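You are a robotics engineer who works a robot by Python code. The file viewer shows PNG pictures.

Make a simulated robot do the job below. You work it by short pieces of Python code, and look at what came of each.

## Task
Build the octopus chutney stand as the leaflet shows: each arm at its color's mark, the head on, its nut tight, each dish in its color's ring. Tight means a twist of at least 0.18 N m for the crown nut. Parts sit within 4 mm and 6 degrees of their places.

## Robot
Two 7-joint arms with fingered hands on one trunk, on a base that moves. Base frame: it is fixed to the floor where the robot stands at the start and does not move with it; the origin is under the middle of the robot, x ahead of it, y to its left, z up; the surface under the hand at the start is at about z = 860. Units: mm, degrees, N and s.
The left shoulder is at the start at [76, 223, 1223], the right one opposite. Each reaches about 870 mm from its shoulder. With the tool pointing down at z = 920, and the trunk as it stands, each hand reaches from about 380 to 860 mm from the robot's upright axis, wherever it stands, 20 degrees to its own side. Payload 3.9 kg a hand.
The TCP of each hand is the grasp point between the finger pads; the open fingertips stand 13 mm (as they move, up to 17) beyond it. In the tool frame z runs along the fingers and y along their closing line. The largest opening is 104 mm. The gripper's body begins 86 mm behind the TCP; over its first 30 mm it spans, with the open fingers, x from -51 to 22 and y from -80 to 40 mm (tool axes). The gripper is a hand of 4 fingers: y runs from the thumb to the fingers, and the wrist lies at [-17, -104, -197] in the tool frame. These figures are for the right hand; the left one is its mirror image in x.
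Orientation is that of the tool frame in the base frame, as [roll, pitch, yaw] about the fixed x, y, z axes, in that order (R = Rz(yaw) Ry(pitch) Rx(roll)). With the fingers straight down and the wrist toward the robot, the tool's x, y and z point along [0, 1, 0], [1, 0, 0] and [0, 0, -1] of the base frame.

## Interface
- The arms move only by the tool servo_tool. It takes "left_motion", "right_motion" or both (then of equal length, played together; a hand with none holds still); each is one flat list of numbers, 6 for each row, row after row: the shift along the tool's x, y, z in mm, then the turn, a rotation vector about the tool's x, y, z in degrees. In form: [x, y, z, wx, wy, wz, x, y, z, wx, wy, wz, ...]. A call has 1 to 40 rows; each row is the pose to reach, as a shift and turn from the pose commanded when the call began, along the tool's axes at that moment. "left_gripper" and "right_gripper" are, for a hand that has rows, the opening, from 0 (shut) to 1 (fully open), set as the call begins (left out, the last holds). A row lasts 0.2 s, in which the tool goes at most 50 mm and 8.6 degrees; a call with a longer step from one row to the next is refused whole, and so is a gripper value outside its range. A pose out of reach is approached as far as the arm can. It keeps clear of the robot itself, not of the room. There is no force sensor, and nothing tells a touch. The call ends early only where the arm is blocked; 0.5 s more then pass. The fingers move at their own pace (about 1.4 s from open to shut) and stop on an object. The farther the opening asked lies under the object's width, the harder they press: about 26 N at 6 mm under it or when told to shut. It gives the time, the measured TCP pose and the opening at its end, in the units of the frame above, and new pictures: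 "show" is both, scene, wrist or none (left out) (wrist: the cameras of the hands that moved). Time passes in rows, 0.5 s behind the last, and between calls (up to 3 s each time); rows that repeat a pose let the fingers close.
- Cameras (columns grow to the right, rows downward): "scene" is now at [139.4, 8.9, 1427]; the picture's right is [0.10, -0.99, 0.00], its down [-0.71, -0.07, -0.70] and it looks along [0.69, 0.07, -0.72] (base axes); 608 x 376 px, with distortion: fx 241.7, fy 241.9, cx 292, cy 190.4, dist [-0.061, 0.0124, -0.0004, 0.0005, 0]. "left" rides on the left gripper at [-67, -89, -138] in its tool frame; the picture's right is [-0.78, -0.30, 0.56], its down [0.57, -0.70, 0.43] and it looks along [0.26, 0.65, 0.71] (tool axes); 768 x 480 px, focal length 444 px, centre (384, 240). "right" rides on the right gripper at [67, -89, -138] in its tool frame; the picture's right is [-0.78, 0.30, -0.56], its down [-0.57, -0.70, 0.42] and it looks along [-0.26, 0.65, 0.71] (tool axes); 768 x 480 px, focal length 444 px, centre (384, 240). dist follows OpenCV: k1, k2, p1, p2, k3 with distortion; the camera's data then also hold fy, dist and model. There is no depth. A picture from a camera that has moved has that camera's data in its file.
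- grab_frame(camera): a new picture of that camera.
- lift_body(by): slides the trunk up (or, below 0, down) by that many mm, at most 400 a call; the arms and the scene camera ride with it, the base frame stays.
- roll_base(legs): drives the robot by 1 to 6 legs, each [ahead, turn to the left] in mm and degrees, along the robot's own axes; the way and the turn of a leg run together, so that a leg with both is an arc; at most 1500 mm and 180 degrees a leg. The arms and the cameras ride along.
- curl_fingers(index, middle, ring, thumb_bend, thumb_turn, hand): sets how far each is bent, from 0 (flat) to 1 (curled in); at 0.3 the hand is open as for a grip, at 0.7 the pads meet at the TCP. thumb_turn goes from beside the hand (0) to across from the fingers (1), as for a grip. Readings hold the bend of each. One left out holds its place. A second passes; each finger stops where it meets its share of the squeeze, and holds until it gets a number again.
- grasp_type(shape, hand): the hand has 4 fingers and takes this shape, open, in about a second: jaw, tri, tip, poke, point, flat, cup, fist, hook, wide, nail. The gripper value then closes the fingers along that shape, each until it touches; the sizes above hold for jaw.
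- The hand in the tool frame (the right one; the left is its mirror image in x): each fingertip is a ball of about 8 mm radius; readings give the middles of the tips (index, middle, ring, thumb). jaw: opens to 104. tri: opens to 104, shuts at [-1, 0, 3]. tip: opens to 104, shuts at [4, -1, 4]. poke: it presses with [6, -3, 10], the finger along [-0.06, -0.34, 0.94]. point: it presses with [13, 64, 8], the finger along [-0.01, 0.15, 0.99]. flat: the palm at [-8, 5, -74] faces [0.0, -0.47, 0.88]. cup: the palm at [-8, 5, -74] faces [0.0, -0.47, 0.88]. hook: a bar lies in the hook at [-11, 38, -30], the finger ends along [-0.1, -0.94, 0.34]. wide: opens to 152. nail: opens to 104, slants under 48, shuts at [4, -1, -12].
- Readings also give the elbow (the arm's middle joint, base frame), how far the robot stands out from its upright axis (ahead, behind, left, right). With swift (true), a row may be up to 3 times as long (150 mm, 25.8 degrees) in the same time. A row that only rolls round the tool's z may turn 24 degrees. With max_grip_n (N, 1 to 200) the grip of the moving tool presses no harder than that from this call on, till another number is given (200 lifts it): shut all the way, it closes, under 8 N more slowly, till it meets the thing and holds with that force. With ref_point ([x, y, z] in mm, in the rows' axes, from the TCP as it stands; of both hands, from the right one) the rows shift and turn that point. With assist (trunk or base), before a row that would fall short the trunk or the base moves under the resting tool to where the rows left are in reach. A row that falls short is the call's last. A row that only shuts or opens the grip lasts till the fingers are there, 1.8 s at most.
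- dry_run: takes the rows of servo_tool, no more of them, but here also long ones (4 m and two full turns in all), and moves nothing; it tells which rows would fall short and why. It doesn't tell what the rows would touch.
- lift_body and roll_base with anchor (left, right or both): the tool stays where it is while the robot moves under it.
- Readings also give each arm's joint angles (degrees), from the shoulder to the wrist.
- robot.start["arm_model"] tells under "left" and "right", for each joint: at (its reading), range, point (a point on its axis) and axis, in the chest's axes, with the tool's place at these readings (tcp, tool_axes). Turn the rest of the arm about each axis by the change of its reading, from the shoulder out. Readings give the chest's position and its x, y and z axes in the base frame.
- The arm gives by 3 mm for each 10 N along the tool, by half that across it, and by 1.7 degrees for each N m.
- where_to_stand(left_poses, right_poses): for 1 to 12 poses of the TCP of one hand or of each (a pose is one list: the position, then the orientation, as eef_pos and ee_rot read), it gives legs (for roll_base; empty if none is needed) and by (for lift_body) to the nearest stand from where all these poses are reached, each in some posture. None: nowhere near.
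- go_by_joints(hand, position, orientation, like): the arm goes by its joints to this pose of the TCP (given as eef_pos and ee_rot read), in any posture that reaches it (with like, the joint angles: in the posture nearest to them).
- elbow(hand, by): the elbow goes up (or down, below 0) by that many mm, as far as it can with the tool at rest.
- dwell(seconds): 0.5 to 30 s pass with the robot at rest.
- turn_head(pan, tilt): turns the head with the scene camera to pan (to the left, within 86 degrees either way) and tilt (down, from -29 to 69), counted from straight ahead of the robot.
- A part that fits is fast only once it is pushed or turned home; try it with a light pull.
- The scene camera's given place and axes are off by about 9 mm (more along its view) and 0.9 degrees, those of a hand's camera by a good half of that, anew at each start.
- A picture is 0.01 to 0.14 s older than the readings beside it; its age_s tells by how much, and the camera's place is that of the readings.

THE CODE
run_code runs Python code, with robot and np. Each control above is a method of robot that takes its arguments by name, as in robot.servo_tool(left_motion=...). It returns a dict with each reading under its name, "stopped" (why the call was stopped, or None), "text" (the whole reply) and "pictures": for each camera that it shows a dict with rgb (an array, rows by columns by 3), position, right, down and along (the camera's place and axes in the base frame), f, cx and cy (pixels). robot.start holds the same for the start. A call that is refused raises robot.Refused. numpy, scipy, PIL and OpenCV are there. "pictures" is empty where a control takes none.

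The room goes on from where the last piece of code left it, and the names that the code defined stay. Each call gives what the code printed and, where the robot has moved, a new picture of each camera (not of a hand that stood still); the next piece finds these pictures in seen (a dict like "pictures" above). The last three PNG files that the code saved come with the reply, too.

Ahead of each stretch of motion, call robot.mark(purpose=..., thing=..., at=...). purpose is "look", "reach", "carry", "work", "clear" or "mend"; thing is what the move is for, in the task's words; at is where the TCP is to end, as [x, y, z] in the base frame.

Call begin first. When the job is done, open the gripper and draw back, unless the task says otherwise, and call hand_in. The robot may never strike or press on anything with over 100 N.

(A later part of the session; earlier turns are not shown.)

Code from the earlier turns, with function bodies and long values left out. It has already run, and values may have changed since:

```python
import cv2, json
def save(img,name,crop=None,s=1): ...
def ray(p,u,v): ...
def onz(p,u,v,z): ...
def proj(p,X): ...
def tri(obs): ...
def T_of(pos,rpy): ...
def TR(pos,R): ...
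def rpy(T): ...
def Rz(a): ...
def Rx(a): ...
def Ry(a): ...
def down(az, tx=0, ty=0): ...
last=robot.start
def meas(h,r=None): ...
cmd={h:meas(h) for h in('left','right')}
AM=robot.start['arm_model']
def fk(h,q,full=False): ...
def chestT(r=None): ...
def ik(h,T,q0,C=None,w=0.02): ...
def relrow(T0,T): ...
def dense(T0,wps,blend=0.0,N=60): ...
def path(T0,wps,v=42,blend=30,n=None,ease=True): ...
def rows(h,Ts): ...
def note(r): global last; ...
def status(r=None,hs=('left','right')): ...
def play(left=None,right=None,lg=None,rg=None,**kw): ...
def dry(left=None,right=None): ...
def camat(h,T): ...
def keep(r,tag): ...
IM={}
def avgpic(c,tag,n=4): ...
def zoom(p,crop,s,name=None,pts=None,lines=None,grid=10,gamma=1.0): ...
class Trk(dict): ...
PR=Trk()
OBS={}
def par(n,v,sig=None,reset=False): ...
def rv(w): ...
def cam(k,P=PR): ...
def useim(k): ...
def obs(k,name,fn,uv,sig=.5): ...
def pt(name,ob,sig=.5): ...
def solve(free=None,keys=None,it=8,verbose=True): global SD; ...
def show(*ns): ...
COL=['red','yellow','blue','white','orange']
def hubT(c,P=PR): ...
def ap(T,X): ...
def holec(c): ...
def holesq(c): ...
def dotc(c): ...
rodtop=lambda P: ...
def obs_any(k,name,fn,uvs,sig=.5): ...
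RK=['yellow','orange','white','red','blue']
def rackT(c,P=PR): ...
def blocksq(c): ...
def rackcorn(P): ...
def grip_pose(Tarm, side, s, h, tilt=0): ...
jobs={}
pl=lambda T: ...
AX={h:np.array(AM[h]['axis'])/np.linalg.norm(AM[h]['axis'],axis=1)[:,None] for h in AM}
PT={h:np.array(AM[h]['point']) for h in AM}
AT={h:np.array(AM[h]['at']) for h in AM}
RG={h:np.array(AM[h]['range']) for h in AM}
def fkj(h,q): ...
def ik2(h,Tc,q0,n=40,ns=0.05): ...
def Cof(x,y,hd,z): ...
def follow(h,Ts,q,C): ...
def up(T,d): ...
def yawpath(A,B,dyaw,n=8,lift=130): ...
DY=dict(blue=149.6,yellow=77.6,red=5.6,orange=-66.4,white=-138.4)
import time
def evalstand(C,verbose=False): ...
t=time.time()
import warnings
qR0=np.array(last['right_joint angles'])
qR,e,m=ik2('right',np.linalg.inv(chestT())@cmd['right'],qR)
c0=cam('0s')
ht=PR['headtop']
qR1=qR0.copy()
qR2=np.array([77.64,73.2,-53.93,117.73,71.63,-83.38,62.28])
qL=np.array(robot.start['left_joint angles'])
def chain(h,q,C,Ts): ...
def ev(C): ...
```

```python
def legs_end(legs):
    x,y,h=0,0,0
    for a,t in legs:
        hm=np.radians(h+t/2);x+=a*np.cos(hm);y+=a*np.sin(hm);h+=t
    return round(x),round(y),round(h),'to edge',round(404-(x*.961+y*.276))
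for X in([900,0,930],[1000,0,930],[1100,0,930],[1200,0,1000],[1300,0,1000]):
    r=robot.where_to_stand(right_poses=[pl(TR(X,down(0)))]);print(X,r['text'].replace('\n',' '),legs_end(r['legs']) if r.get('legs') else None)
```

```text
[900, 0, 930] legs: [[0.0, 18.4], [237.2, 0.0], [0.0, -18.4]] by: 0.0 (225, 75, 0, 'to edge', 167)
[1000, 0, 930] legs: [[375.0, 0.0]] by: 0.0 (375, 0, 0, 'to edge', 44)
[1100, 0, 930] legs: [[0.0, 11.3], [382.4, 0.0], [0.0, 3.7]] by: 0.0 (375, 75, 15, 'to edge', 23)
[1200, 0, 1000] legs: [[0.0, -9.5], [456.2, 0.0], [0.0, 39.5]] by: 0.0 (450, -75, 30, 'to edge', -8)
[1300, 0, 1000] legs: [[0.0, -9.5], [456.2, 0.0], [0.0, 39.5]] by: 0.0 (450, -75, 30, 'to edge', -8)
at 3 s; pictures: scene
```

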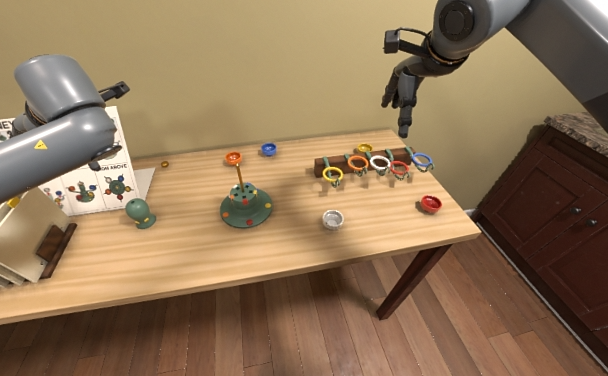

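```python
jobs={}
for c,side,s,tl in[('blue',1,9,7),('yellow',1,9,7),('red',1,9,7),('orange',-1,24,-10),('white',-1,24,-10)]:
    A=grip_pose(rackT(c),side,s+6.5,-2,tl);B=grip_pose(hubT(c),side,s,13,tl);jobs[c]=(A,B)
    print(c,'tool z in arm frame',hubT(c)[:3,:3].T@B[:3,2])
def best(h,T,C,seeds):
    Tc=np.linalg.inv(C)@T;o=[]
    for s in seeds:
        q,e,m=ik2(h,Tc,s,n=45,ns=.08)
        if e<1:o.append((m,q))
    return max(o,key=lambda a:a[0]) if o else (-1,np.zeros(7))
S1=[[70,58,-91,74,-122,76,-64],[100,0,-109,90,-110,60,-60],[96,18,-111,89,-100,16,-156]]
S2=[[44,82,-74,108,47,-84,133],[50,40,-81,124,33,-54,36],[63,80,-84,108,126,-49,-77],[93,1,-102,98,71,-96,161]]
for x,y,hd,z in[(200,0,0,1220),(200,0,0,1280),(200,14,8,1260),(200,-60,16,1220),(200,-60,16,1280),(200,-30,8,1260)]:
    C=Cof(x,y,hd,z);s=''
    for c,S_ in[('yellow',S1),('red',S1),('blue',S1),('blue',S2),('orange',S2),('white',S2)]:
        a=best('right',jobs[c][0],C,S_);b=best('right',jobs[c][1],C,S_)
        s+=' %s %d(%d) %d(%d) |'%(c[0],a[0],a[1][5],b[0],b[1][5])
    print(x,y,hd,z,s)
```

```text
blue tool z in arm frame [-0.12  0.   -0.99]
yellow tool z in arm frame [-0.12  0.   -0.99]
red tool z in arm frame [-0.12  0.   -0.99]
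orange tool z in arm frame [-0.17 -0.   -0.98]
white tool z in arm frame [-0.17 -0.   -0.98]
200 0 0 1220  y 28(86) 41(62) | r 36(78) 14(92) | b 41(73) -1(0) | b 30(-84) 37(-53) | o 53(54) 33(-79) | w 52(62) 10(-97) |
200 0 0 1280  y 31(83) 36(63) | r 40(74) 10(92) | b 46(68) 13(-17) | b 33(-81) 42(-50) | o 56(52) 30(-73) | w 54(60) 6(-100) |
200 14 8 1260  y 29(85) 34(64) | r 39(75) 22(90) | b 45(69) 11(-13) | b 35(-79) 30(-51) | o 58(51) 29(-83) | w 55(59) 20(-92) |
200 -60 16 1220  y 25(89) 40(67) | r 31(83) 20(94) | b 36(78) -1(0) | b 29(-85) 32(-54) | o 51(45) 33(-77) | w 57(52) 18(-94) |
200 -60 16 1280  y 28(86) 41(68) | r 36(78) 17(94) | b 41(73) 10(-10) | b 31(-83) 37(-50) | o 56(42) 37(-77) | w 60(49) 14(-96) |
200 -30 8 1260  y 28(86) 41(66) | r 36(78) 15(93) | b 42(72) 12(-15) | b 30(-84) 37(-51) | o 56(48) 35(-75) | w 58(55) 11(-102) |
at 3 s; pictures: none, as the robot has not moved
```

```python
c1=cam('1l');cs=cam('1s')
print('leaf BR',onz(c1,709,402,860))
o,d=ray(cs,116,105.5)
n=np.cross(ray(c1,709,402)[1],ray(c1,698,0)[1]);t=((c1['position']-o)@n)/(d@n);print('leaf TR',o+t*d)
print('leaf TL',tri([(c1,358,81),(cam('0s'),-12,122)]))
Cn=Cof(200,14,8,1220)
hubp=PR['hub'][:3]
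for pos,az,tx,ty in[([600,420,1080],-50,-20,0),([620,410,1070],-40,-25,0),([640,400,1060],-45,-30,0),([660,400,1060],-55,-30,0),([660,400,1070],-45,-25,-15),([640,410,1050],-40,-30,-20),([680,400,1050],-55,-35,-20)]:
    T=TR(pos,down(az,tx,ty));c=camat('left',T)
    q,e,m=ik2('left',np.linalg.inv(Cn)@T,qL)
    print(pos,az,tx,ty,'cam',c['position'].round(),'d',np.linalg.norm(c['position']-hubp).round(),'hub px',proj(c,[hubp,hubp+[0,0,110]]).round().ravel(),'wrist',ap(T,[17,-104,-197])[0].round(),q.round(),round(e),round(m),'elbow',ap(Cn,fkj('left',q)[3][3])[0].round())
```

```text
leaf BR [578.43 518.11 860.  ]
leaf TR [ 528.23  372.36 1222.8 ]
leaf TL (array([ 573.36,  797.09, 1156.63]), [2.9, 2.9])
[600, 420, 1080] -50 -20 0 cam [ 465.  475. 1178.] d 407.0 hub px [620. 185. 559.  75.] wrist [ 507.  557. 1230.] [ -8.  57.  33. 121. 108. -82. -38.] 0 23 elbow [ 197.  492. 1073.]
[620, 410, 1070] -40 -25 0 cam [ 471.  446. 1157.] d 371.0 hub px [719. 194. 652.  54.] wrist [ 495.  537. 1205.] [ -9.  48.  32. 126.  97. -75. -31.] 0 18 elbow [ 192.  466. 1037.]
[640, 400, 1060] -45 -30 0 cam [ 490.  454. 1134.] d 357.0 hub px [731. 209. 653.  63.] wrist [ 519.  545. 1179.] [ -5.  45.  28. 121. 100. -75. -39.] 0 23 elbow [ 213.  458. 1025.]
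[660, 400, 1060] -55 -30 0 cam [ 521.  479. 1134.] d 367.0 hub px [702. 208. 625.  72.] wrist [ 566.  564. 1179.] [  4.  49.  23. 110. 108. -81. -47.] 0 34 elbow [ 252.  475. 1043.]
[660, 400, 1070] -45 -25 -15 cam [ 537.  479. 1169.] d 385.0 hub px [682. 270. 654. 131.] wrist [ 585.  570. 1195.] [  8.  54.  20. 106. 110. -84. -33.] 0 31 elbow [ 268.  488. 1063.]
[640, 410, 1050] -40 -30 -20 cam [ 512.  494. 1138.] d 383.0 hub px [668. 281. 641. 138.] wrist [ 556.  589. 1153.] [  2.  48.  25. 106. 112. -84. -35.] 0 31 elbow [ 245.  470. 1037.]
[680, 400, 1050] -55 -35 -20 cam [ 574.  520. 1124.] d 388.0 hub px [654. 296. 617. 157.] wrist [ 640.  602. 1137.] [ 19.  50.  13.  86. 120. -94. -48.] 0 21 elbow [ 319.  477. 1062.]
at 3 s; pictures: none, as the robot has not moved
```

```python
BR=onz(c1,709,402,860);BL=onz(c1,500,316,860);print(BR,BL,PR['leafc'],np.degrees(np.arctan2(*(BL-BR)[1::-1])))
e=(BL-BR)/np.linalg.norm(BL-BR);n=np.cross(e,PR['leafc']-BR);n/=np.linalg.norm(n);print(n)
def onplane(p,u,v,X,n):
    o,d=ray(p,u,v);return o+d*((X-o)@n)/(d@n)
print('TL',onplane(c1,358,81,BR,n),'top',onplane(c1,590,0,BR,n),'right',onplane(c1,698,0,BR,n),'TR',onplane(cs,116,105.5,BR,n))
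zoom(IM['1s'],(0,60,200,300),5,'a.png',grid=20)
```

```text
[578.43 518.11 860.  ] [514.62 731.82 860.  ] [593.3  585.65 920.05] 106.62450516998031
[ 0.84  0.25 -0.49]
TL [ 600.88  960.64 1124.93] top [ 702.11  622.44 1125.35] right [ 712.17  556.37 1108.79] TR [ 720.68  555.11 1122.74]
at 3 s; pictures: a.png
```

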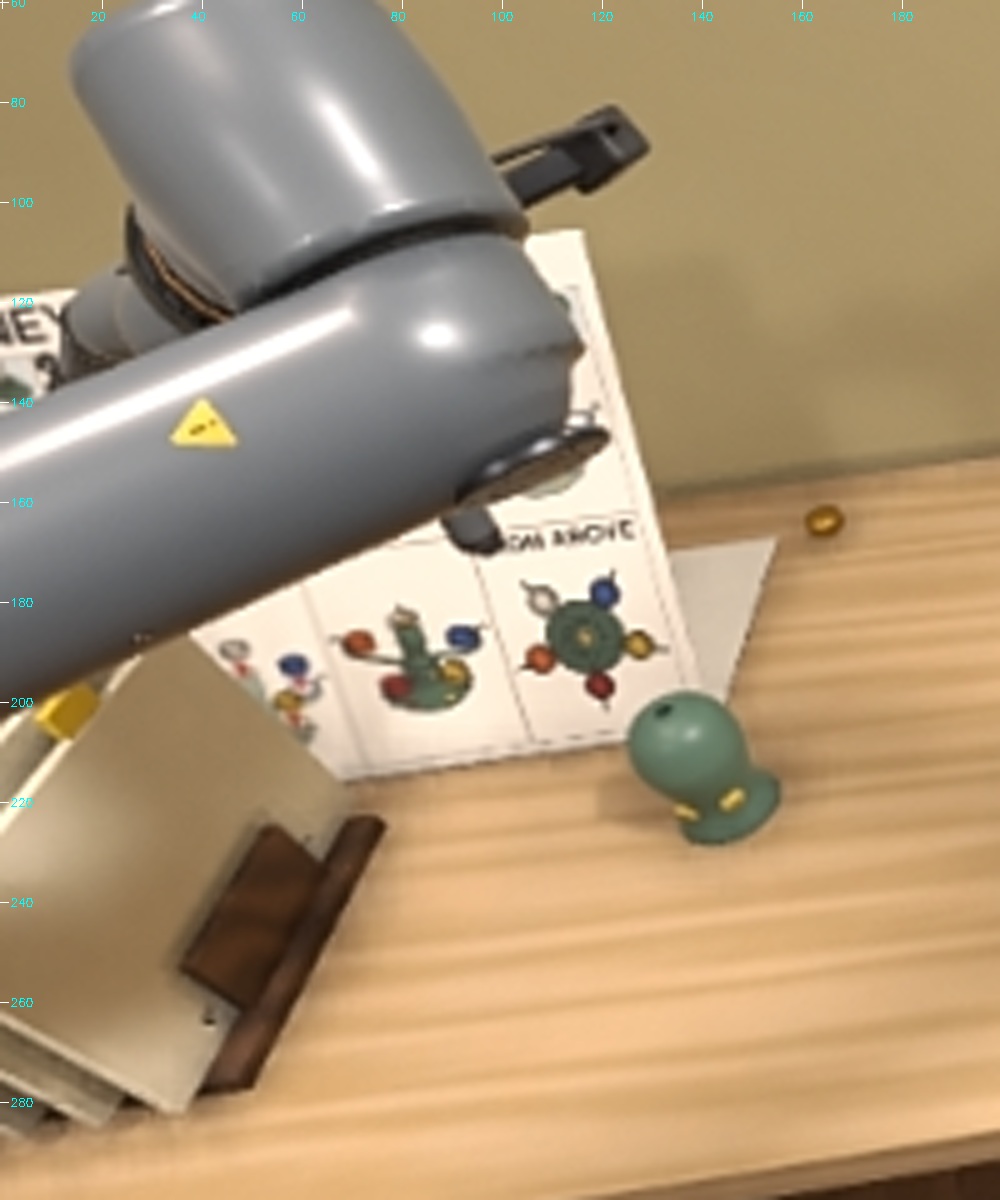

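```python
Tobs=TR([628,435,1085],down(-45,-26,0))
B1=TR([200,14,0],Rz(8))
Tpre=np.linalg.inv(B1)@Tobs
Ts=path(cmd['left'],[Tpre],v=46)
d=dry(left=Ts);print(len(Ts),d['text'][:300])
if 'every row' in d['text']:
    robot.mark(purpose='clear',thing='leaflet',at=list(Tpre[:3,3]))
    r=play(left=Ts,show='both');keep(r,'2');status()
    at=ap(B1,cmd['right'][:3,3])[0]
    robot.mark(purpose='reach',thing='yellow arm',at=list(at))
    r=note(robot.roll_base(legs=[[200.5,8]]));keep(r,'3');print(r['text'])
```

```text
18 every row is in reach
left fingertips at the last pose, as now bent (base frame): [[506.0, 306.0, 1107.0], [525.0, 319.0, 1107.0], [543.0, 335.0, 1110.0], [450.0, 400.0, 1057.0]]
t 7.2 stopped None chest [0.1, -0.2, 1217.1] base [-1.1, 0.3, -0.1]
left [483.8, 356.3, 1085.5] [153.6, -0.1, 36.7] w 103.6 err [ 1.37 -1.04  0.5 ] [-0.26 -0.32 -0.3 ] q [-10.7, 62.9, 31.3, 116.2, 114.6, -69.2, -41.5]
right [593.5, -166.8, 1185.6] [180.0, 0.0, 90.1] w 103.6 err [ 0.1  0.  -0.1] [0. 0. 0.] q [70.0, 65.1, -35.7, 96.3, -112.3, 90.4, -140.4]
time_s: 9.1
left_eef_pos: [624.4, 435.3, 1083.8]
left_ee_rot: [153.7, 0.1, 44.9]
left_gripper_width: 103.6
left_shape: jaw
left_bend: [0.3, 0.3, 0.3, 0.3, 0.98]
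left_fingertips: [[-11.6, 59.4, 3.1], [11.1, 60.1, 3.5], [34.9, 59.9, -0.8], [0.1, -60.3, 0.6]]
left_joint angles: [-10.7, 62.9, 31.4, 116.1, 114.6, -69.3, -41.4]
left_elbow: [184.6, 506.2, 1098.9]
right_eef_pos: [808.4, -68.9, 1184.9]
right_ee_rot: [-179.7, 0.0, 98.0]
right_gripper_width: 103.7
right_shape: jaw
right_bend: [0.3, 0.3, 0.3, 0.3, 0.98]
right_fingertips: [[12.0, 59.6, 3.2], [-10.7, 60.0, 3.7], [-35.2, 60.3, 0.1], [-0.7, -59.4, 1.4]]
right_joint angles: [70.0, 65.1, -35.7, 96.3, -112.3, 90.4, -140.4]
right_elbow: [541.1, -370.7, 1246.0]
trunk travel left (down, up): [-670.0, 270.0]
robot x, y, heading: [193.7, 12.1, 8.1]
stands out: [674.0, 235.0, 564.0, 504.0]
chest position: [197.0, 14.3, 1217.5]
chest axes: [[0.9903, 0.139, -0.0021], [-0.139, 0.9903, -0.0004], [0.002, 0.0007, 1.0]]
head pan, tilt: [5.8, 45.8]
at 9 s; pictures: scene, right, left
```

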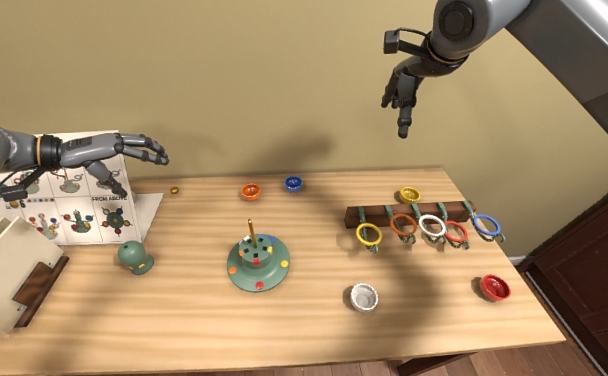

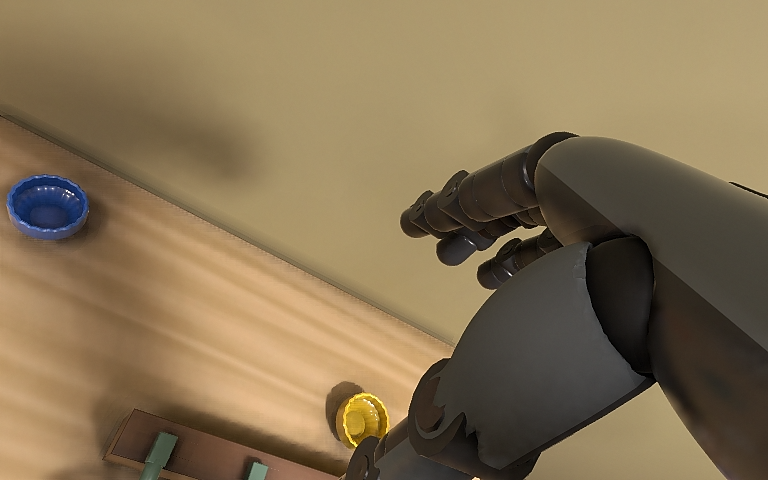

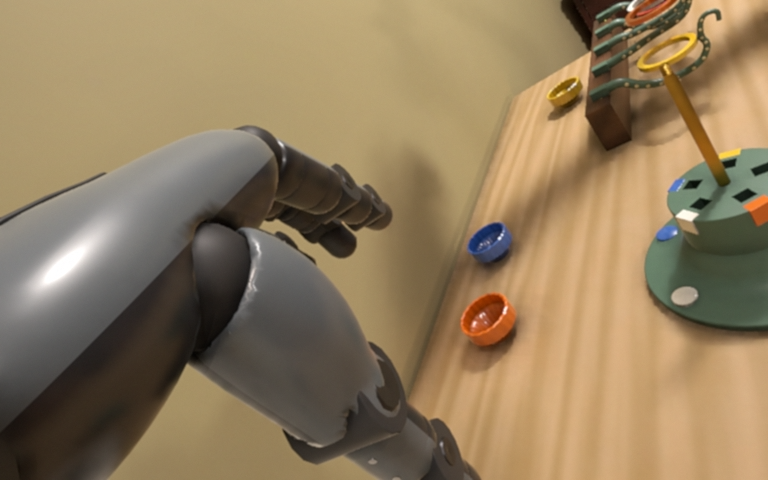

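```python
from scipy.ndimage import map_coordinates, gaussian_filter
for h in cmd: cmd[h]=meas(h)
for c in('scene','left','right'):avgpic(c,'3')
print(IM['3s']['position'],IM['3l']['position'],IM['3r']['position'])
def circ(c,r,R=np.eye(3),n=48,a0=0,a1=360):
    a=np.radians(np.linspace(a0,a1,n,endpoint=(a1-a0)!=360));return np.array(c)+r*np.stack([np.cos(a),np.sin(a),0*a],1)@R.T
def closed(X):return np.vstack([X,X[:1]])
def hublines(k):
    c=cam(k);Ls=[proj(c,closed(holesq(n)(PR))) for n in COL]
    Ls+=[proj(c,closed(circ(PR['hub'][:3],PR['hubg'][2]))),proj(c,[PR['hub'][:3],rodtop(PR)])]
    Ls+=[proj(c,closed(circ(dotc(n)(PR),9))) for n in COL]
    return Ls
def racklines(k):
    c=cam(k);X=rackcorn(PR);return [proj(c,closed(blocksq(n)(PR))) for n in RK]+[proj(c,X[[2,1,0,3,4,5,2]]),proj(c,X[[1,4]])]
zoom(IM['2l'],(620,40,768,320),4,'a.png',lines=hublines('2l'),grid=20)
zoom(IM['3l'],(570,0,768,260),5,'b.png',lines=hublines('3l')+racklines('3l'),grid=20)
zoom(IM['3s'],(215,165,520,315),5,'c.png',lines=hublines('3s')+racklines('3s'),grid=20)
```

```text
[ 333.8   42.4 1421.7] [ 478.7  486.1 1167.9] [ 711.4  -13.6 1322.2]
at 9 s; pictures: a.png, b.png, c.png
```

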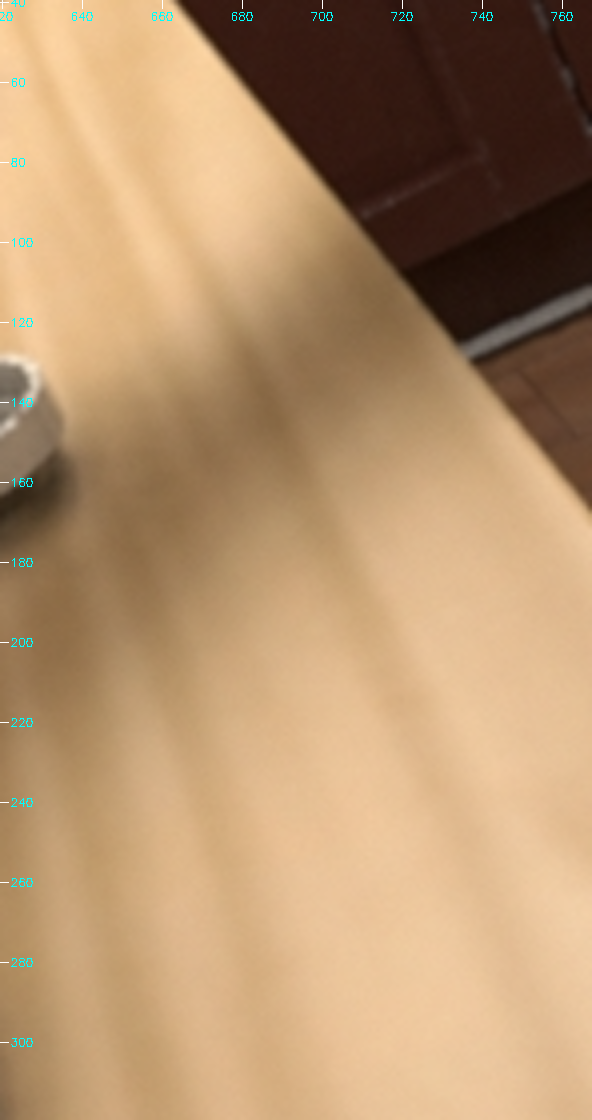

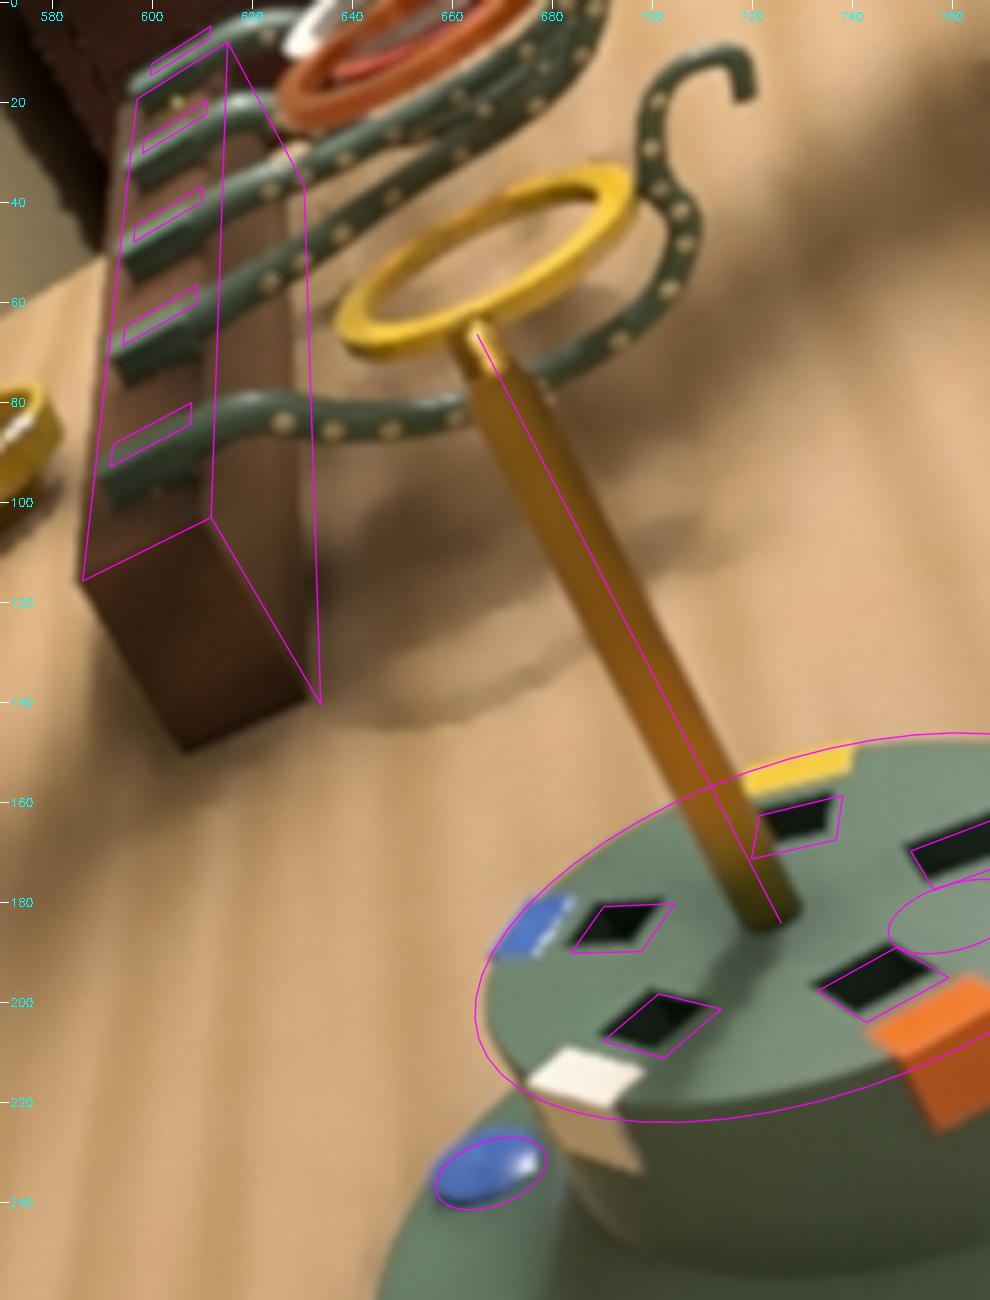

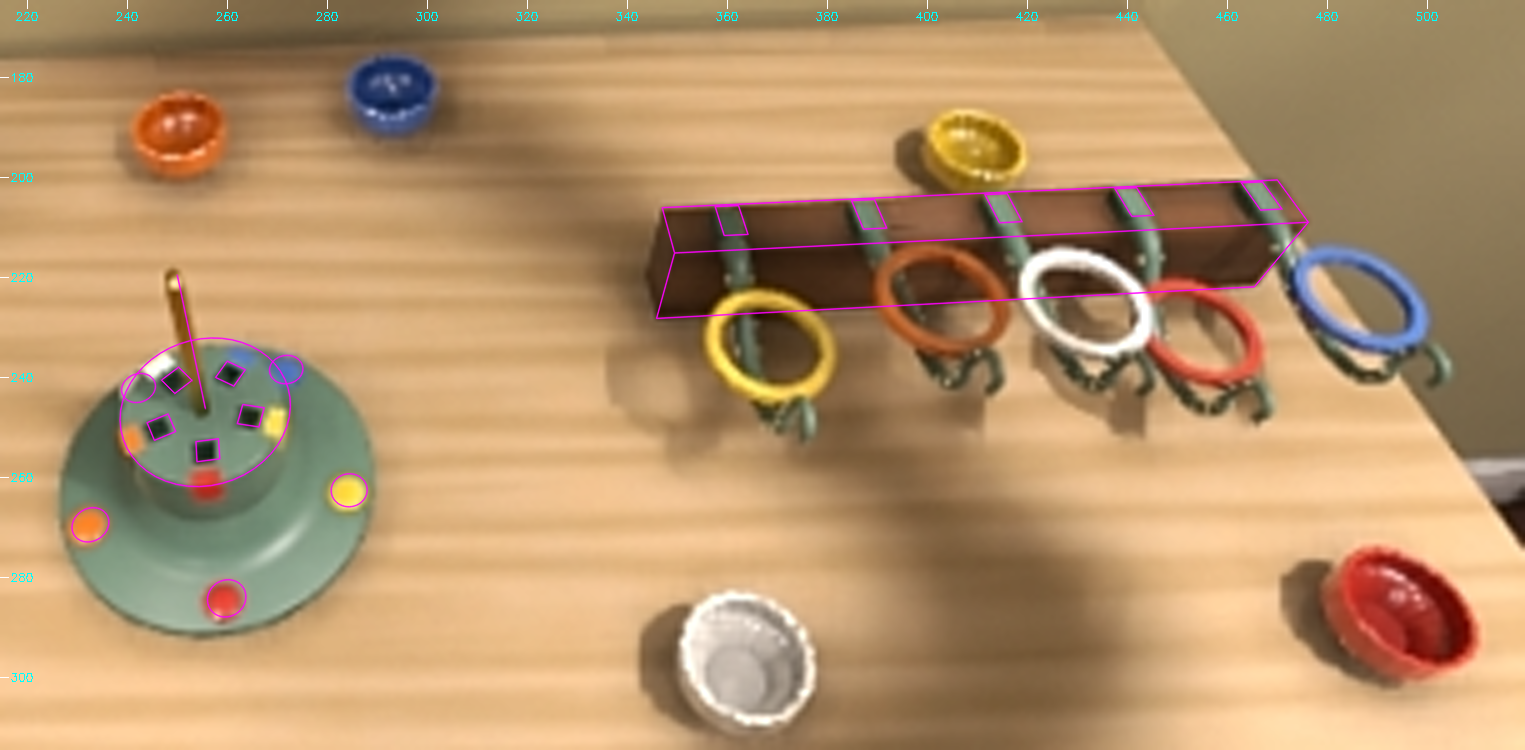

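```python
par('odo',[0,0,0],[1.5,1.5,.15])
ODO={'0':'odo','1':'odo','2':'odo'}
def cam(k,P=PR):
    p=IM[k];d=P['cam_'+p['cam']]
    if 'e_'+k in P:d=d+P['e_'+k]
    R=np.array([p['right'],p['down'],p['along']]).T
    R2=R@rv(d[3:]);q={a:p[a] for a in('f','cx','cy','fy','dist') if a in p}
    pos=np.array(p['position'])+R@d[:3]
    if p['tag'] in ODO:
        o=P[ODO[p['tag']]];Ro=rv([0,0,o[2]]);R2=Ro@R2;pos=Ro@pos+[o[0],o[1],0]
    q.update(position=pos,right=R2[:,0],down=R2[:,1],along=R2[:,2])
    return q
def Rz(a):
    a=np.radians(a);c,s=np.cos(a),np.sin(a);return np.array([[c,-s,0],[s,c,0],[0,0,1.]])
def samp(k,uv):
    p=IM[k]
    if 'flt' not in p:p['flt']=np.stack([gaussian_filter(p['rgb'][...,j].astype(float),.6) for j in range(3)],-1)
    return np.stack([map_coordinates(p['flt'][...,j],[uv[...,1],uv[...,0]],order=1,mode='nearest') for j in range(3)],-1)
def isc(name):
    def f(c):
        hsv=cv2.cvtColor(np.clip(c,0,255).astype(np.uint8).reshape(-1,1,3),cv2.COLOR_RGB2HSV).reshape(-1,3).astype(float);H,S_,V=hsv.T;H=H*2
        return dict(yellow=(H>38)&(H<62)&(S_>140)&(V>90),orange=(H>10)&(H<30)&(S_>165)&(V>110),red=((H<10)|(H>345))&(S_>140)&(V>90),blue=(H>205)&(H<240)&(S_>80),white=(S_<45)&(V>150),green=(H>75)&(H<175)&(S_>25),dark=V<62,brass=(H>22)&(H<55)&(S_>150),any=V>-1,wood=(H>10)&(H<45)&(S_>50)&(S_<165))[name]
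    return f
EDG={}
def edges(k,name,fn,w=2.5,ins='any',out='any',thr=8,sig=.5,off=1.8,mask=None,notout=None,wt=None):
    # fn(P)-> (X points, X+outward) ; finds the edge along the picture's normal
    useim(k);c=cam(k);X,Xt,Xo=fn(PR);q=proj(c,X);t=proj(c,Xt)-q;o=proj(c,Xo)-q
    n=np.stack([t[:,1],-t[:,0]],1);n/=np.linalg.norm(n,axis=1)[:,None]+1e-12;n*=np.sign((n*o).sum(1))[:,None]
    ds=np.arange(-w-1,w+1.01,.1);C=samp(k,q[:,None]+ds[None,:,None]*n[:,None])
    g=np.linalg.norm(C[:,10:]-C[:,:-10],axis=2);d2=ds[5:-5]
    g=gaussian_filter(g,(0,2));j=g.argmax(1);gm=g.max(1)
    e=q+d2[j][:,None]*n;H,W=IM[k]['rgb'].shape[:2]
    ok=(j>2)&(j<g.shape[1]-3)&(gm>thr)&isc(ins)(samp(k,e-off*n))&isc(out)(samp(k,e+off*n))&(e[:,0]>2)&(e[:,0]<W-3)&(e[:,1]>2)&(e[:,1]<H-3)
    if notout:ok&=~isc(notout)(samp(k,e+off*n))
    if mask is not None:ok&=mask(e,X) 
    OBS.pop((k,name),None);EDG.pop((k,name),None)
    if ok.sum()<2:return 0
    e,n=e[ok],n[ok];EDG[(k,name)]=e
    OBS[(k,name)]=lambda P:((proj(cam(k,P),fn(P)[0][ok])-e)*n).sum(1)/sig
    return int(ok.sum())
def epts(k,sub=''):
    a=[v for (kk,n),v in EDG.items() if kk==k and sub in n];return np.vstack(a) if a else None
def polyf(fn,m=4,sides=None,lo=.2):
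    def f(P):
        V=fn(P);c=V.mean(0);X=[];T=[];O=[]
        for i in (sides if sides is not None else range(len(V))):
            a,b=V[i],V[(i+1)%len(V)];x=a+np.linspace(lo,1-lo,m)[:,None]*(b-a);X.append(x);T.append(x+(b-a)*.01);O.append(x+((a+b)/2-c)*.01)
        return np.vstack(X),np.vstack(T),np.vstack(O)
    return f
def circf(fn,n=48,sg=1):
    a=np.radians(np.arange(n)*360/n);u=np.stack([np.cos(a),np.sin(a),0*a],1);v=np.stack([-np.sin(a),np.cos(a),0*a],1)
    def f(P):
        c,r,R=fn(P);U=u@R.T;X=c+r*U;return X,X+.1*v@R.T,X+.1*sg*U
    return f
def silf(k,fn,n=48,sg=1):
    # silhouette of a short upright cylinder (top centre c, radius r, thickness th)
    cp=cam(k)['position'];c,r,R,th=fn(PR);a=np.radians(np.arange(n)*360/n);u=np.stack([np.cos(a),np.sin(a),0*a],1)
    low=((cp-(c+r*u@R.T))*(sg*u@R.T)).sum(1)>0
    g=circf(lambda P:fn(P)[:3],n,sg)
    def f(P):
        X,T,O=g(P);_,_,R,th=fn(P);d=-low[:,None]*R[:,2]*th;return X+d,T+d,O+d
    return f
def cylf(k,fn,m=10):
    # both outlines of a cylinder from a to b, radius r
    cp=cam(k)['position']
    def f(P):
        a,b,r=fn(P);x=a+np.linspace(0,1,m)[:,None]*(b-a);s=np.cross(b-a,cp-a);s/=np.linalg.norm(s)
        X=np.vstack([x+r*s,x-r*s]);return X,X+(b-a)*.01,X+np.vstack([np.tile(s,(m,1)),np.tile(-s,(m,1))])*.1
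    return f
PR['hubg'][2]=38;par('dotr',[8.5]);par('rodr',[5]);par('ringg',[31.5,25,6]);par('disk',[80,866])
for c,z in dict(yellow=7,orange=41,white=33,red=-4,blue=22).items():par('arm_'+c,[92,z]);par('rp_'+c,[0,0,0,0,0,0],[.3,.3,.05,.5,.7,.7])
def armrack(c,P=PR):
    d=P['rp_'+c];return rackT(c,P)@TR(d[:3],rv(d[3:]))
def blockof(Tf):return lambda P:ap(Tf(P),np.array([[0,-1,0],[0,1,0],[1,1,0],[1,-1,0]])*[P['rackg'][1],P['rackg'][2],0])
def blocksq(c):return blockof(lambda P:armrack(c,P))
def ringof(c,Tf,j):
    def f(P):
        T=Tf(P);a=P['arm_'+c];return ap(T,[a[0],0,a[1]])[0],P['ringg'][j],T[:3,:3],P['ringg'][2]
    return f
def ringedges(k,c,Tf,tag='r',w=2.5,sig=.6,off=1.5,**kw):
    return [edges(k,tag+'ring%d'%j+c,silf(k,ringof(c,Tf,j),48,1-2*j),w,ins=c,notout=c,sig=sig,off=off,**kw) for j in(0,1)]
def hubedges(k,w=2.5,cols=COL,sig=.6,dots=True,rod=True,m=4):
    o=[edges(k,'hole'+c,polyf(holesq(c),m),w,ins='dark',out='green',sig=sig,notout='dark') for c in cols]
    o.append(edges(k,'hubrim',circf(lambda P:(P['hub'][:3],P['hubg'][2],np.eye(3)),60),w,ins='green',sig=sig*1.5))
    if rod:o.append(edges(k,'rodside',cylf(k,lambda P:(P['hub'][:3]+[0,0,25],P['hub'][:3]+[0,0,85],P['rodr'][0])),w,ins='brass',notout='brass',sig=sig))
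    if dots:o+=[edges(k,'dot'+c,circf((lambda c:lambda P:(dotc(c)(P),P['dotr'][0],np.eye(3)))(c),12),w,ins=c,out='green',sig=sig*2) for c in COL]
    return o
for k in list(OBS):
    if k[1].startswith('ring_'):OBS.pop(k)
for c,uvs in dict(yellow=[(206.5,180.7),(219,185.5),(212.5,202),(199.7,196.8)],orange=[(276.8,210.2),(287.7,214.7),(284,230),(272.5,225.5)],white=[(338,236.3),(347.7,240.2),(345.5,254.5),(335.8,250.7)],red=[(392,258.5),(400.7,262.3),(399.5,276),(391,272.7)],blue=[(440,278.7),(448,282),(447.7,295.3),(439.7,292)]).items():obs('1r','b'+c,blocksq(c),uvs,.7)
obs('3l','rackb',lambda P:rackcorn(P)[[0,2]],[(585.5,115.5),(631.5,139.5)],.7)
obs('3l','rod',rodtop,(664,66.5),1)
for it in range(3):
    w=[4,2.5,2][it]
    for k in('0l','2l','3l'):o=hubedges(k,w);print(k,o) if it==2 else 0
    for k in('1s','3s'):o=hubedges(k,min(w,2),m=1,rod=False,cols=[]);print(k,o) if it==2 else 0
    for k in('1r','3s','1s','3l','2l'):
        o=[ringedges(k,c,(lambda c:lambda P:armrack(c,P))(c),w=w if k[1]!='s' else 1.6,off=1.5 if k[1]!='s' else 1.0,sig=.6 if k[1]!='s' else 1.0) for c in RK];print(k,o) if it==2 else 0
    solve()
show('cam_scene','cam_left','cam_right','odo','hub','hubg','dot','dotr','rodh','rodr','ztab','rack','rackg','rackb','ringg',*['arm_'+c for c in RK],*['rp_'+c for c in RK])
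zoom(IM['2l'],(300,0,660,400),3,'a.png',lines=hublines('2l')+racklines('2l'),pts=epts('2l'),grid=20)
zoom(IM['3l'],(570,0,768,260),5,'b.png',lines=hublines('3l')+racklines('3l'),pts=epts('3l'),grid=20)
zoom(IM['3r'],(90,370,400,480),4,'c.png',lines=racklines('3r'),grid=20)
```

```text
Traceback (most recent call last):
  File "code19", line 99, in <module>
    o=[ringedges(k,c,(lambda c:lambda P:armrack(c,P))(c),w=w if k[1]!='s' else 1.6,off=1.5 if k[1]!='s' else 1.0,sig=.6 if k[1]!='s' else 1.0) for c in RK];print(k,o) if it==2 else 0
       ~~~~~~~~~^^^^^^^^^^^^^^^^^^^^^^^^^^^^^^^^^^^^^^^^^^^^^^^^^^^^^^^^^^^^^^^^^^^^^^^^^^^^^^^^^^^^^^^^^^^^^^^^^^^^^^^^^^^^^^^^^^^^^^^^^^^^^^
  File "code19", line 82, in ringedges
    return [edges(k,tag+'ring%d'%j+c,silf(k,ringof(c,Tf,j),48,1-2*j),w,ins=c,notout=c,sig=sig,off=off,**kw) for j in(0,1)]
            ~~~~~^^^^^^^^^^^^^^^^^^^^^^^^^^^^^^^^^^^^^^^^^^^^^^^^^^^^^^^^^^^^^^^^^^^^^^^^^^^^^^^^^^^^^^^^^^
  File "code19", line 28, in edges
    useim(k);c=cam(k);X,Xt,Xo=fn(PR);q=proj(c,X);t=proj(c,Xt)-q;o=proj(c,Xo)-q
                              ~~^^^^
  File "code19", line 62, in f
    X,T,O=g(P);_,_,R,th=fn(P);d=-low[:,None]*R[:,2]*th;return X+d,T+d,O+d
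                                ^^^^^^^^^^^^
TypeError: The numpy boolean negative, the `-` operator, is not supported, use the `~` operator or the logical_not function instead.
at 9 s; pictures: none, as the robot has not moved
```

```python
def silf(k,fn,n=48,sg=1):
    cp=cam(k)['position'];c,r,R,th=fn(PR);a=np.radians(np.arange(n)*360/n);u=np.stack([np.cos(a),np.sin(a),0*a],1)
    low=(((cp-(c+r*u@R.T))*(sg*u@R.T)).sum(1)>0).astype(float)
    g=circf(lambda P:fn(P)[:3],n,sg)
    def f(P):
        X,T,O=g(P);_,_,R,th=fn(P);d=-low[:,None]*R[:,2]*th;return X+d,T+d,O+d
    return f
t0=time.time()
for it in range(3):
    w=[4,2.5,2][it]
    for k in('0l','2l','3l'):o=hubedges(k,w);print(k,o) if it==2 else 0
    for k in('1s','3s'):o=hubedges(k,min(w,2),m=1,rod=False,cols=[]);print(k,o) if it==2 else 0
    for k in('1r','3s','1s','3l','2l'):
        o=[ringedges(k,c,(lambda c:lambda P:armrack(c,P))(c),w=w if k[1]!='s' else 1.6,off=1.5 if k[1]!='s' else 1.0,sig=.6 if k[1]!='s' else 1.0) for c in RK];print(k,o) if it==2 else 0
    solve(it=4)
print(time.time()-t0)
show('cam_scene','cam_left','cam_right','odo','hub','hubg','dot','dotr','rodh','rodr','ztab','rack','rackg','rackb','ringg',*['arm_'+c for c in RK],*['rp_'+c for c in RK])
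zoom(IM['2l'],(300,0,660,400),3,'a.png',lines=hublines('2l')+racklines('2l'),pts=epts('2l'),grid=20)
zoom(IM['3l'],(570,0,768,260),5,'b.png',lines=hublines('3l')+racklines('3l'),pts=epts('3l'),grid=20)
zoom(IM['3r'],(90,370,400,480),4,'c.png',lines=racklines('3r'),grid=20)
```

```text
worst [(('3l', 'rring0orange'), 15.0), (('3l', 'rring1orange'), 6.3), (('2l', 'rring0blue'), 5.7), (('2l', 'rring0white'), 4.7), (('2l', 'rring1white'), 3.3), (('2l', 'rring1orange'), 2.8), (('2l', 'rring1blue'), 2.6), (('1r', 'rring0red'), 1.6)]
worst [(('2l', 'rring1yellow'), 2.4), (('2l', 'rring0white'), 2.4), (('2l', 'rring1white'), 2.1), (('2l', 'rring1orange'), 2.0), (('2l', 'rring1blue'), 1.9), (('1r', 'rring1orange'), 1.4), (('1r', 'rring1white'), 1.4), (('1r', 'rring0orange'), 1.3)]
0l [16, 16, 6, 16, 16, 34, 19, 0, 0, 0, 0, 0]
2l [13, 9, 9, 14, 11, 31, 20, 2, 0, 0, 6, 0]
3l [10, 6, 15, 16, 13, 22, 19, 0, 0, 3, 5, 0]
1s [26, 0, 6, 0, 0, 0]
3s [26, 3, 9, 6, 0, 4]
1r [[42, 36], [40, 35], [46, 39], [34, 30], [17, 20]]
3s [[27, 25], [21, 30], [38, 39], [0, 0], [21, 23]]
1s [[22, 12], [16, 4], [31, 36], [0, 0], [6, 2]]
3l [[16, 12], [2, 6], [0, 0], [0, 0], [0, 0]]
2l [[25, 10], [3, 15], [8, 10], [0, 0], [0, 15]]
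worst [(('3l', 'rring0orange'), 1.7), (('2l', 'rring1orange'), 1.7), (('2l', 'rring1white'), 1.7), (('2l', 'rring0white'), 1.6), (('1r', 'rring1orange'), 1.5), (('3l', 'rring1orange'), 1.5), (('1r', 'rring0orange'), 1.4), (('1r', 'rring0blue'), 1.4)]
9.12894606590271
cam_scene [10.19 -0.47 -8.42  0.09  0.29  0.14] +- [2.19 2.28 2.61 0.2  0.17 0.14]
cam_left [-2.99  1.07  0.47  0.18 -0.22  0.78] +- [1.26 1.18 1.16 0.14 0.11 0.11]
cam_right [-3.22 -5.66 -0.72 -0.16  0.05 -0.77] +- [2.21 1.81 1.72 0.2  0.19 0.17]
odo [ 0.5  -0.71 -0.  ] +- [0.83 0.91 0.07]
hub [603.96 184.72 927.41 201.63] +- [0.87 1.24 1.34 0.19]
hubg [22.02  5.07 37.84] +- [0.11 0.04 0.19]
dot [ 67.54 869.13] +- [0.37 1.48]
dotr [9.27] +- [0.31]
rodh [103.38] +- [0.65]
rodr [3.75] +- [0.05]
ztab [856.73] +- [1.97]
rack [779.46 -49.1  939.12 196.67] +- [1.88 2.26 2.17 0.23]
rackg [74.65 19.45  6.31] +- [0.48 0.43 0.19]
rackb [-18.27  13.57 -29.05 337.58 916.84] +- [1.13 1.08 0.54 2.21 1.79]
ringg [30.72 24.31  0.95] +- [0.17 0.14 0.23]
arm_yellow [83.55 -4.89] +- [0.98 1.23]
arm_orange [89.66 35.37] +- [1.01 1.19]
arm_white [89.46 25.62] +- [0.96 1.12]
arm_red [87.74 -7.74] +- [0.93 1.37]
arm_blue [89.7  15.44] +- [0.91 1.21]
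rp_yellow [-0.19  0.11  0.    0.16  2.26  0.61] +- [0.27 0.28 0.05 0.33 0.31 0.24]
rp_orange [-0.06 -0.02  0.   -0.39 -0.47 -0.57] +- [0.26 0.26 0.05 0.36 0.39 0.3 ]
rp_white [ 0.06 -0.08 -0.   -0.5  -0.34 -0.69] +- [0.26 0.26 0.05 0.33 0.4  0.35]
rp_red [ 0.01 -0.01 -0.   -0.02  0.68  0.3 ] +- [0.27 0.27 0.05 0.41 0.5  0.55]
rp_blue [ 0.11  0.04  0.    0.21  0.03 -0.39] +- [0.27 0.28 0.05 0.44 0.51 0.54]
at 9 s; pictures: a.png, b.png, c.png
```

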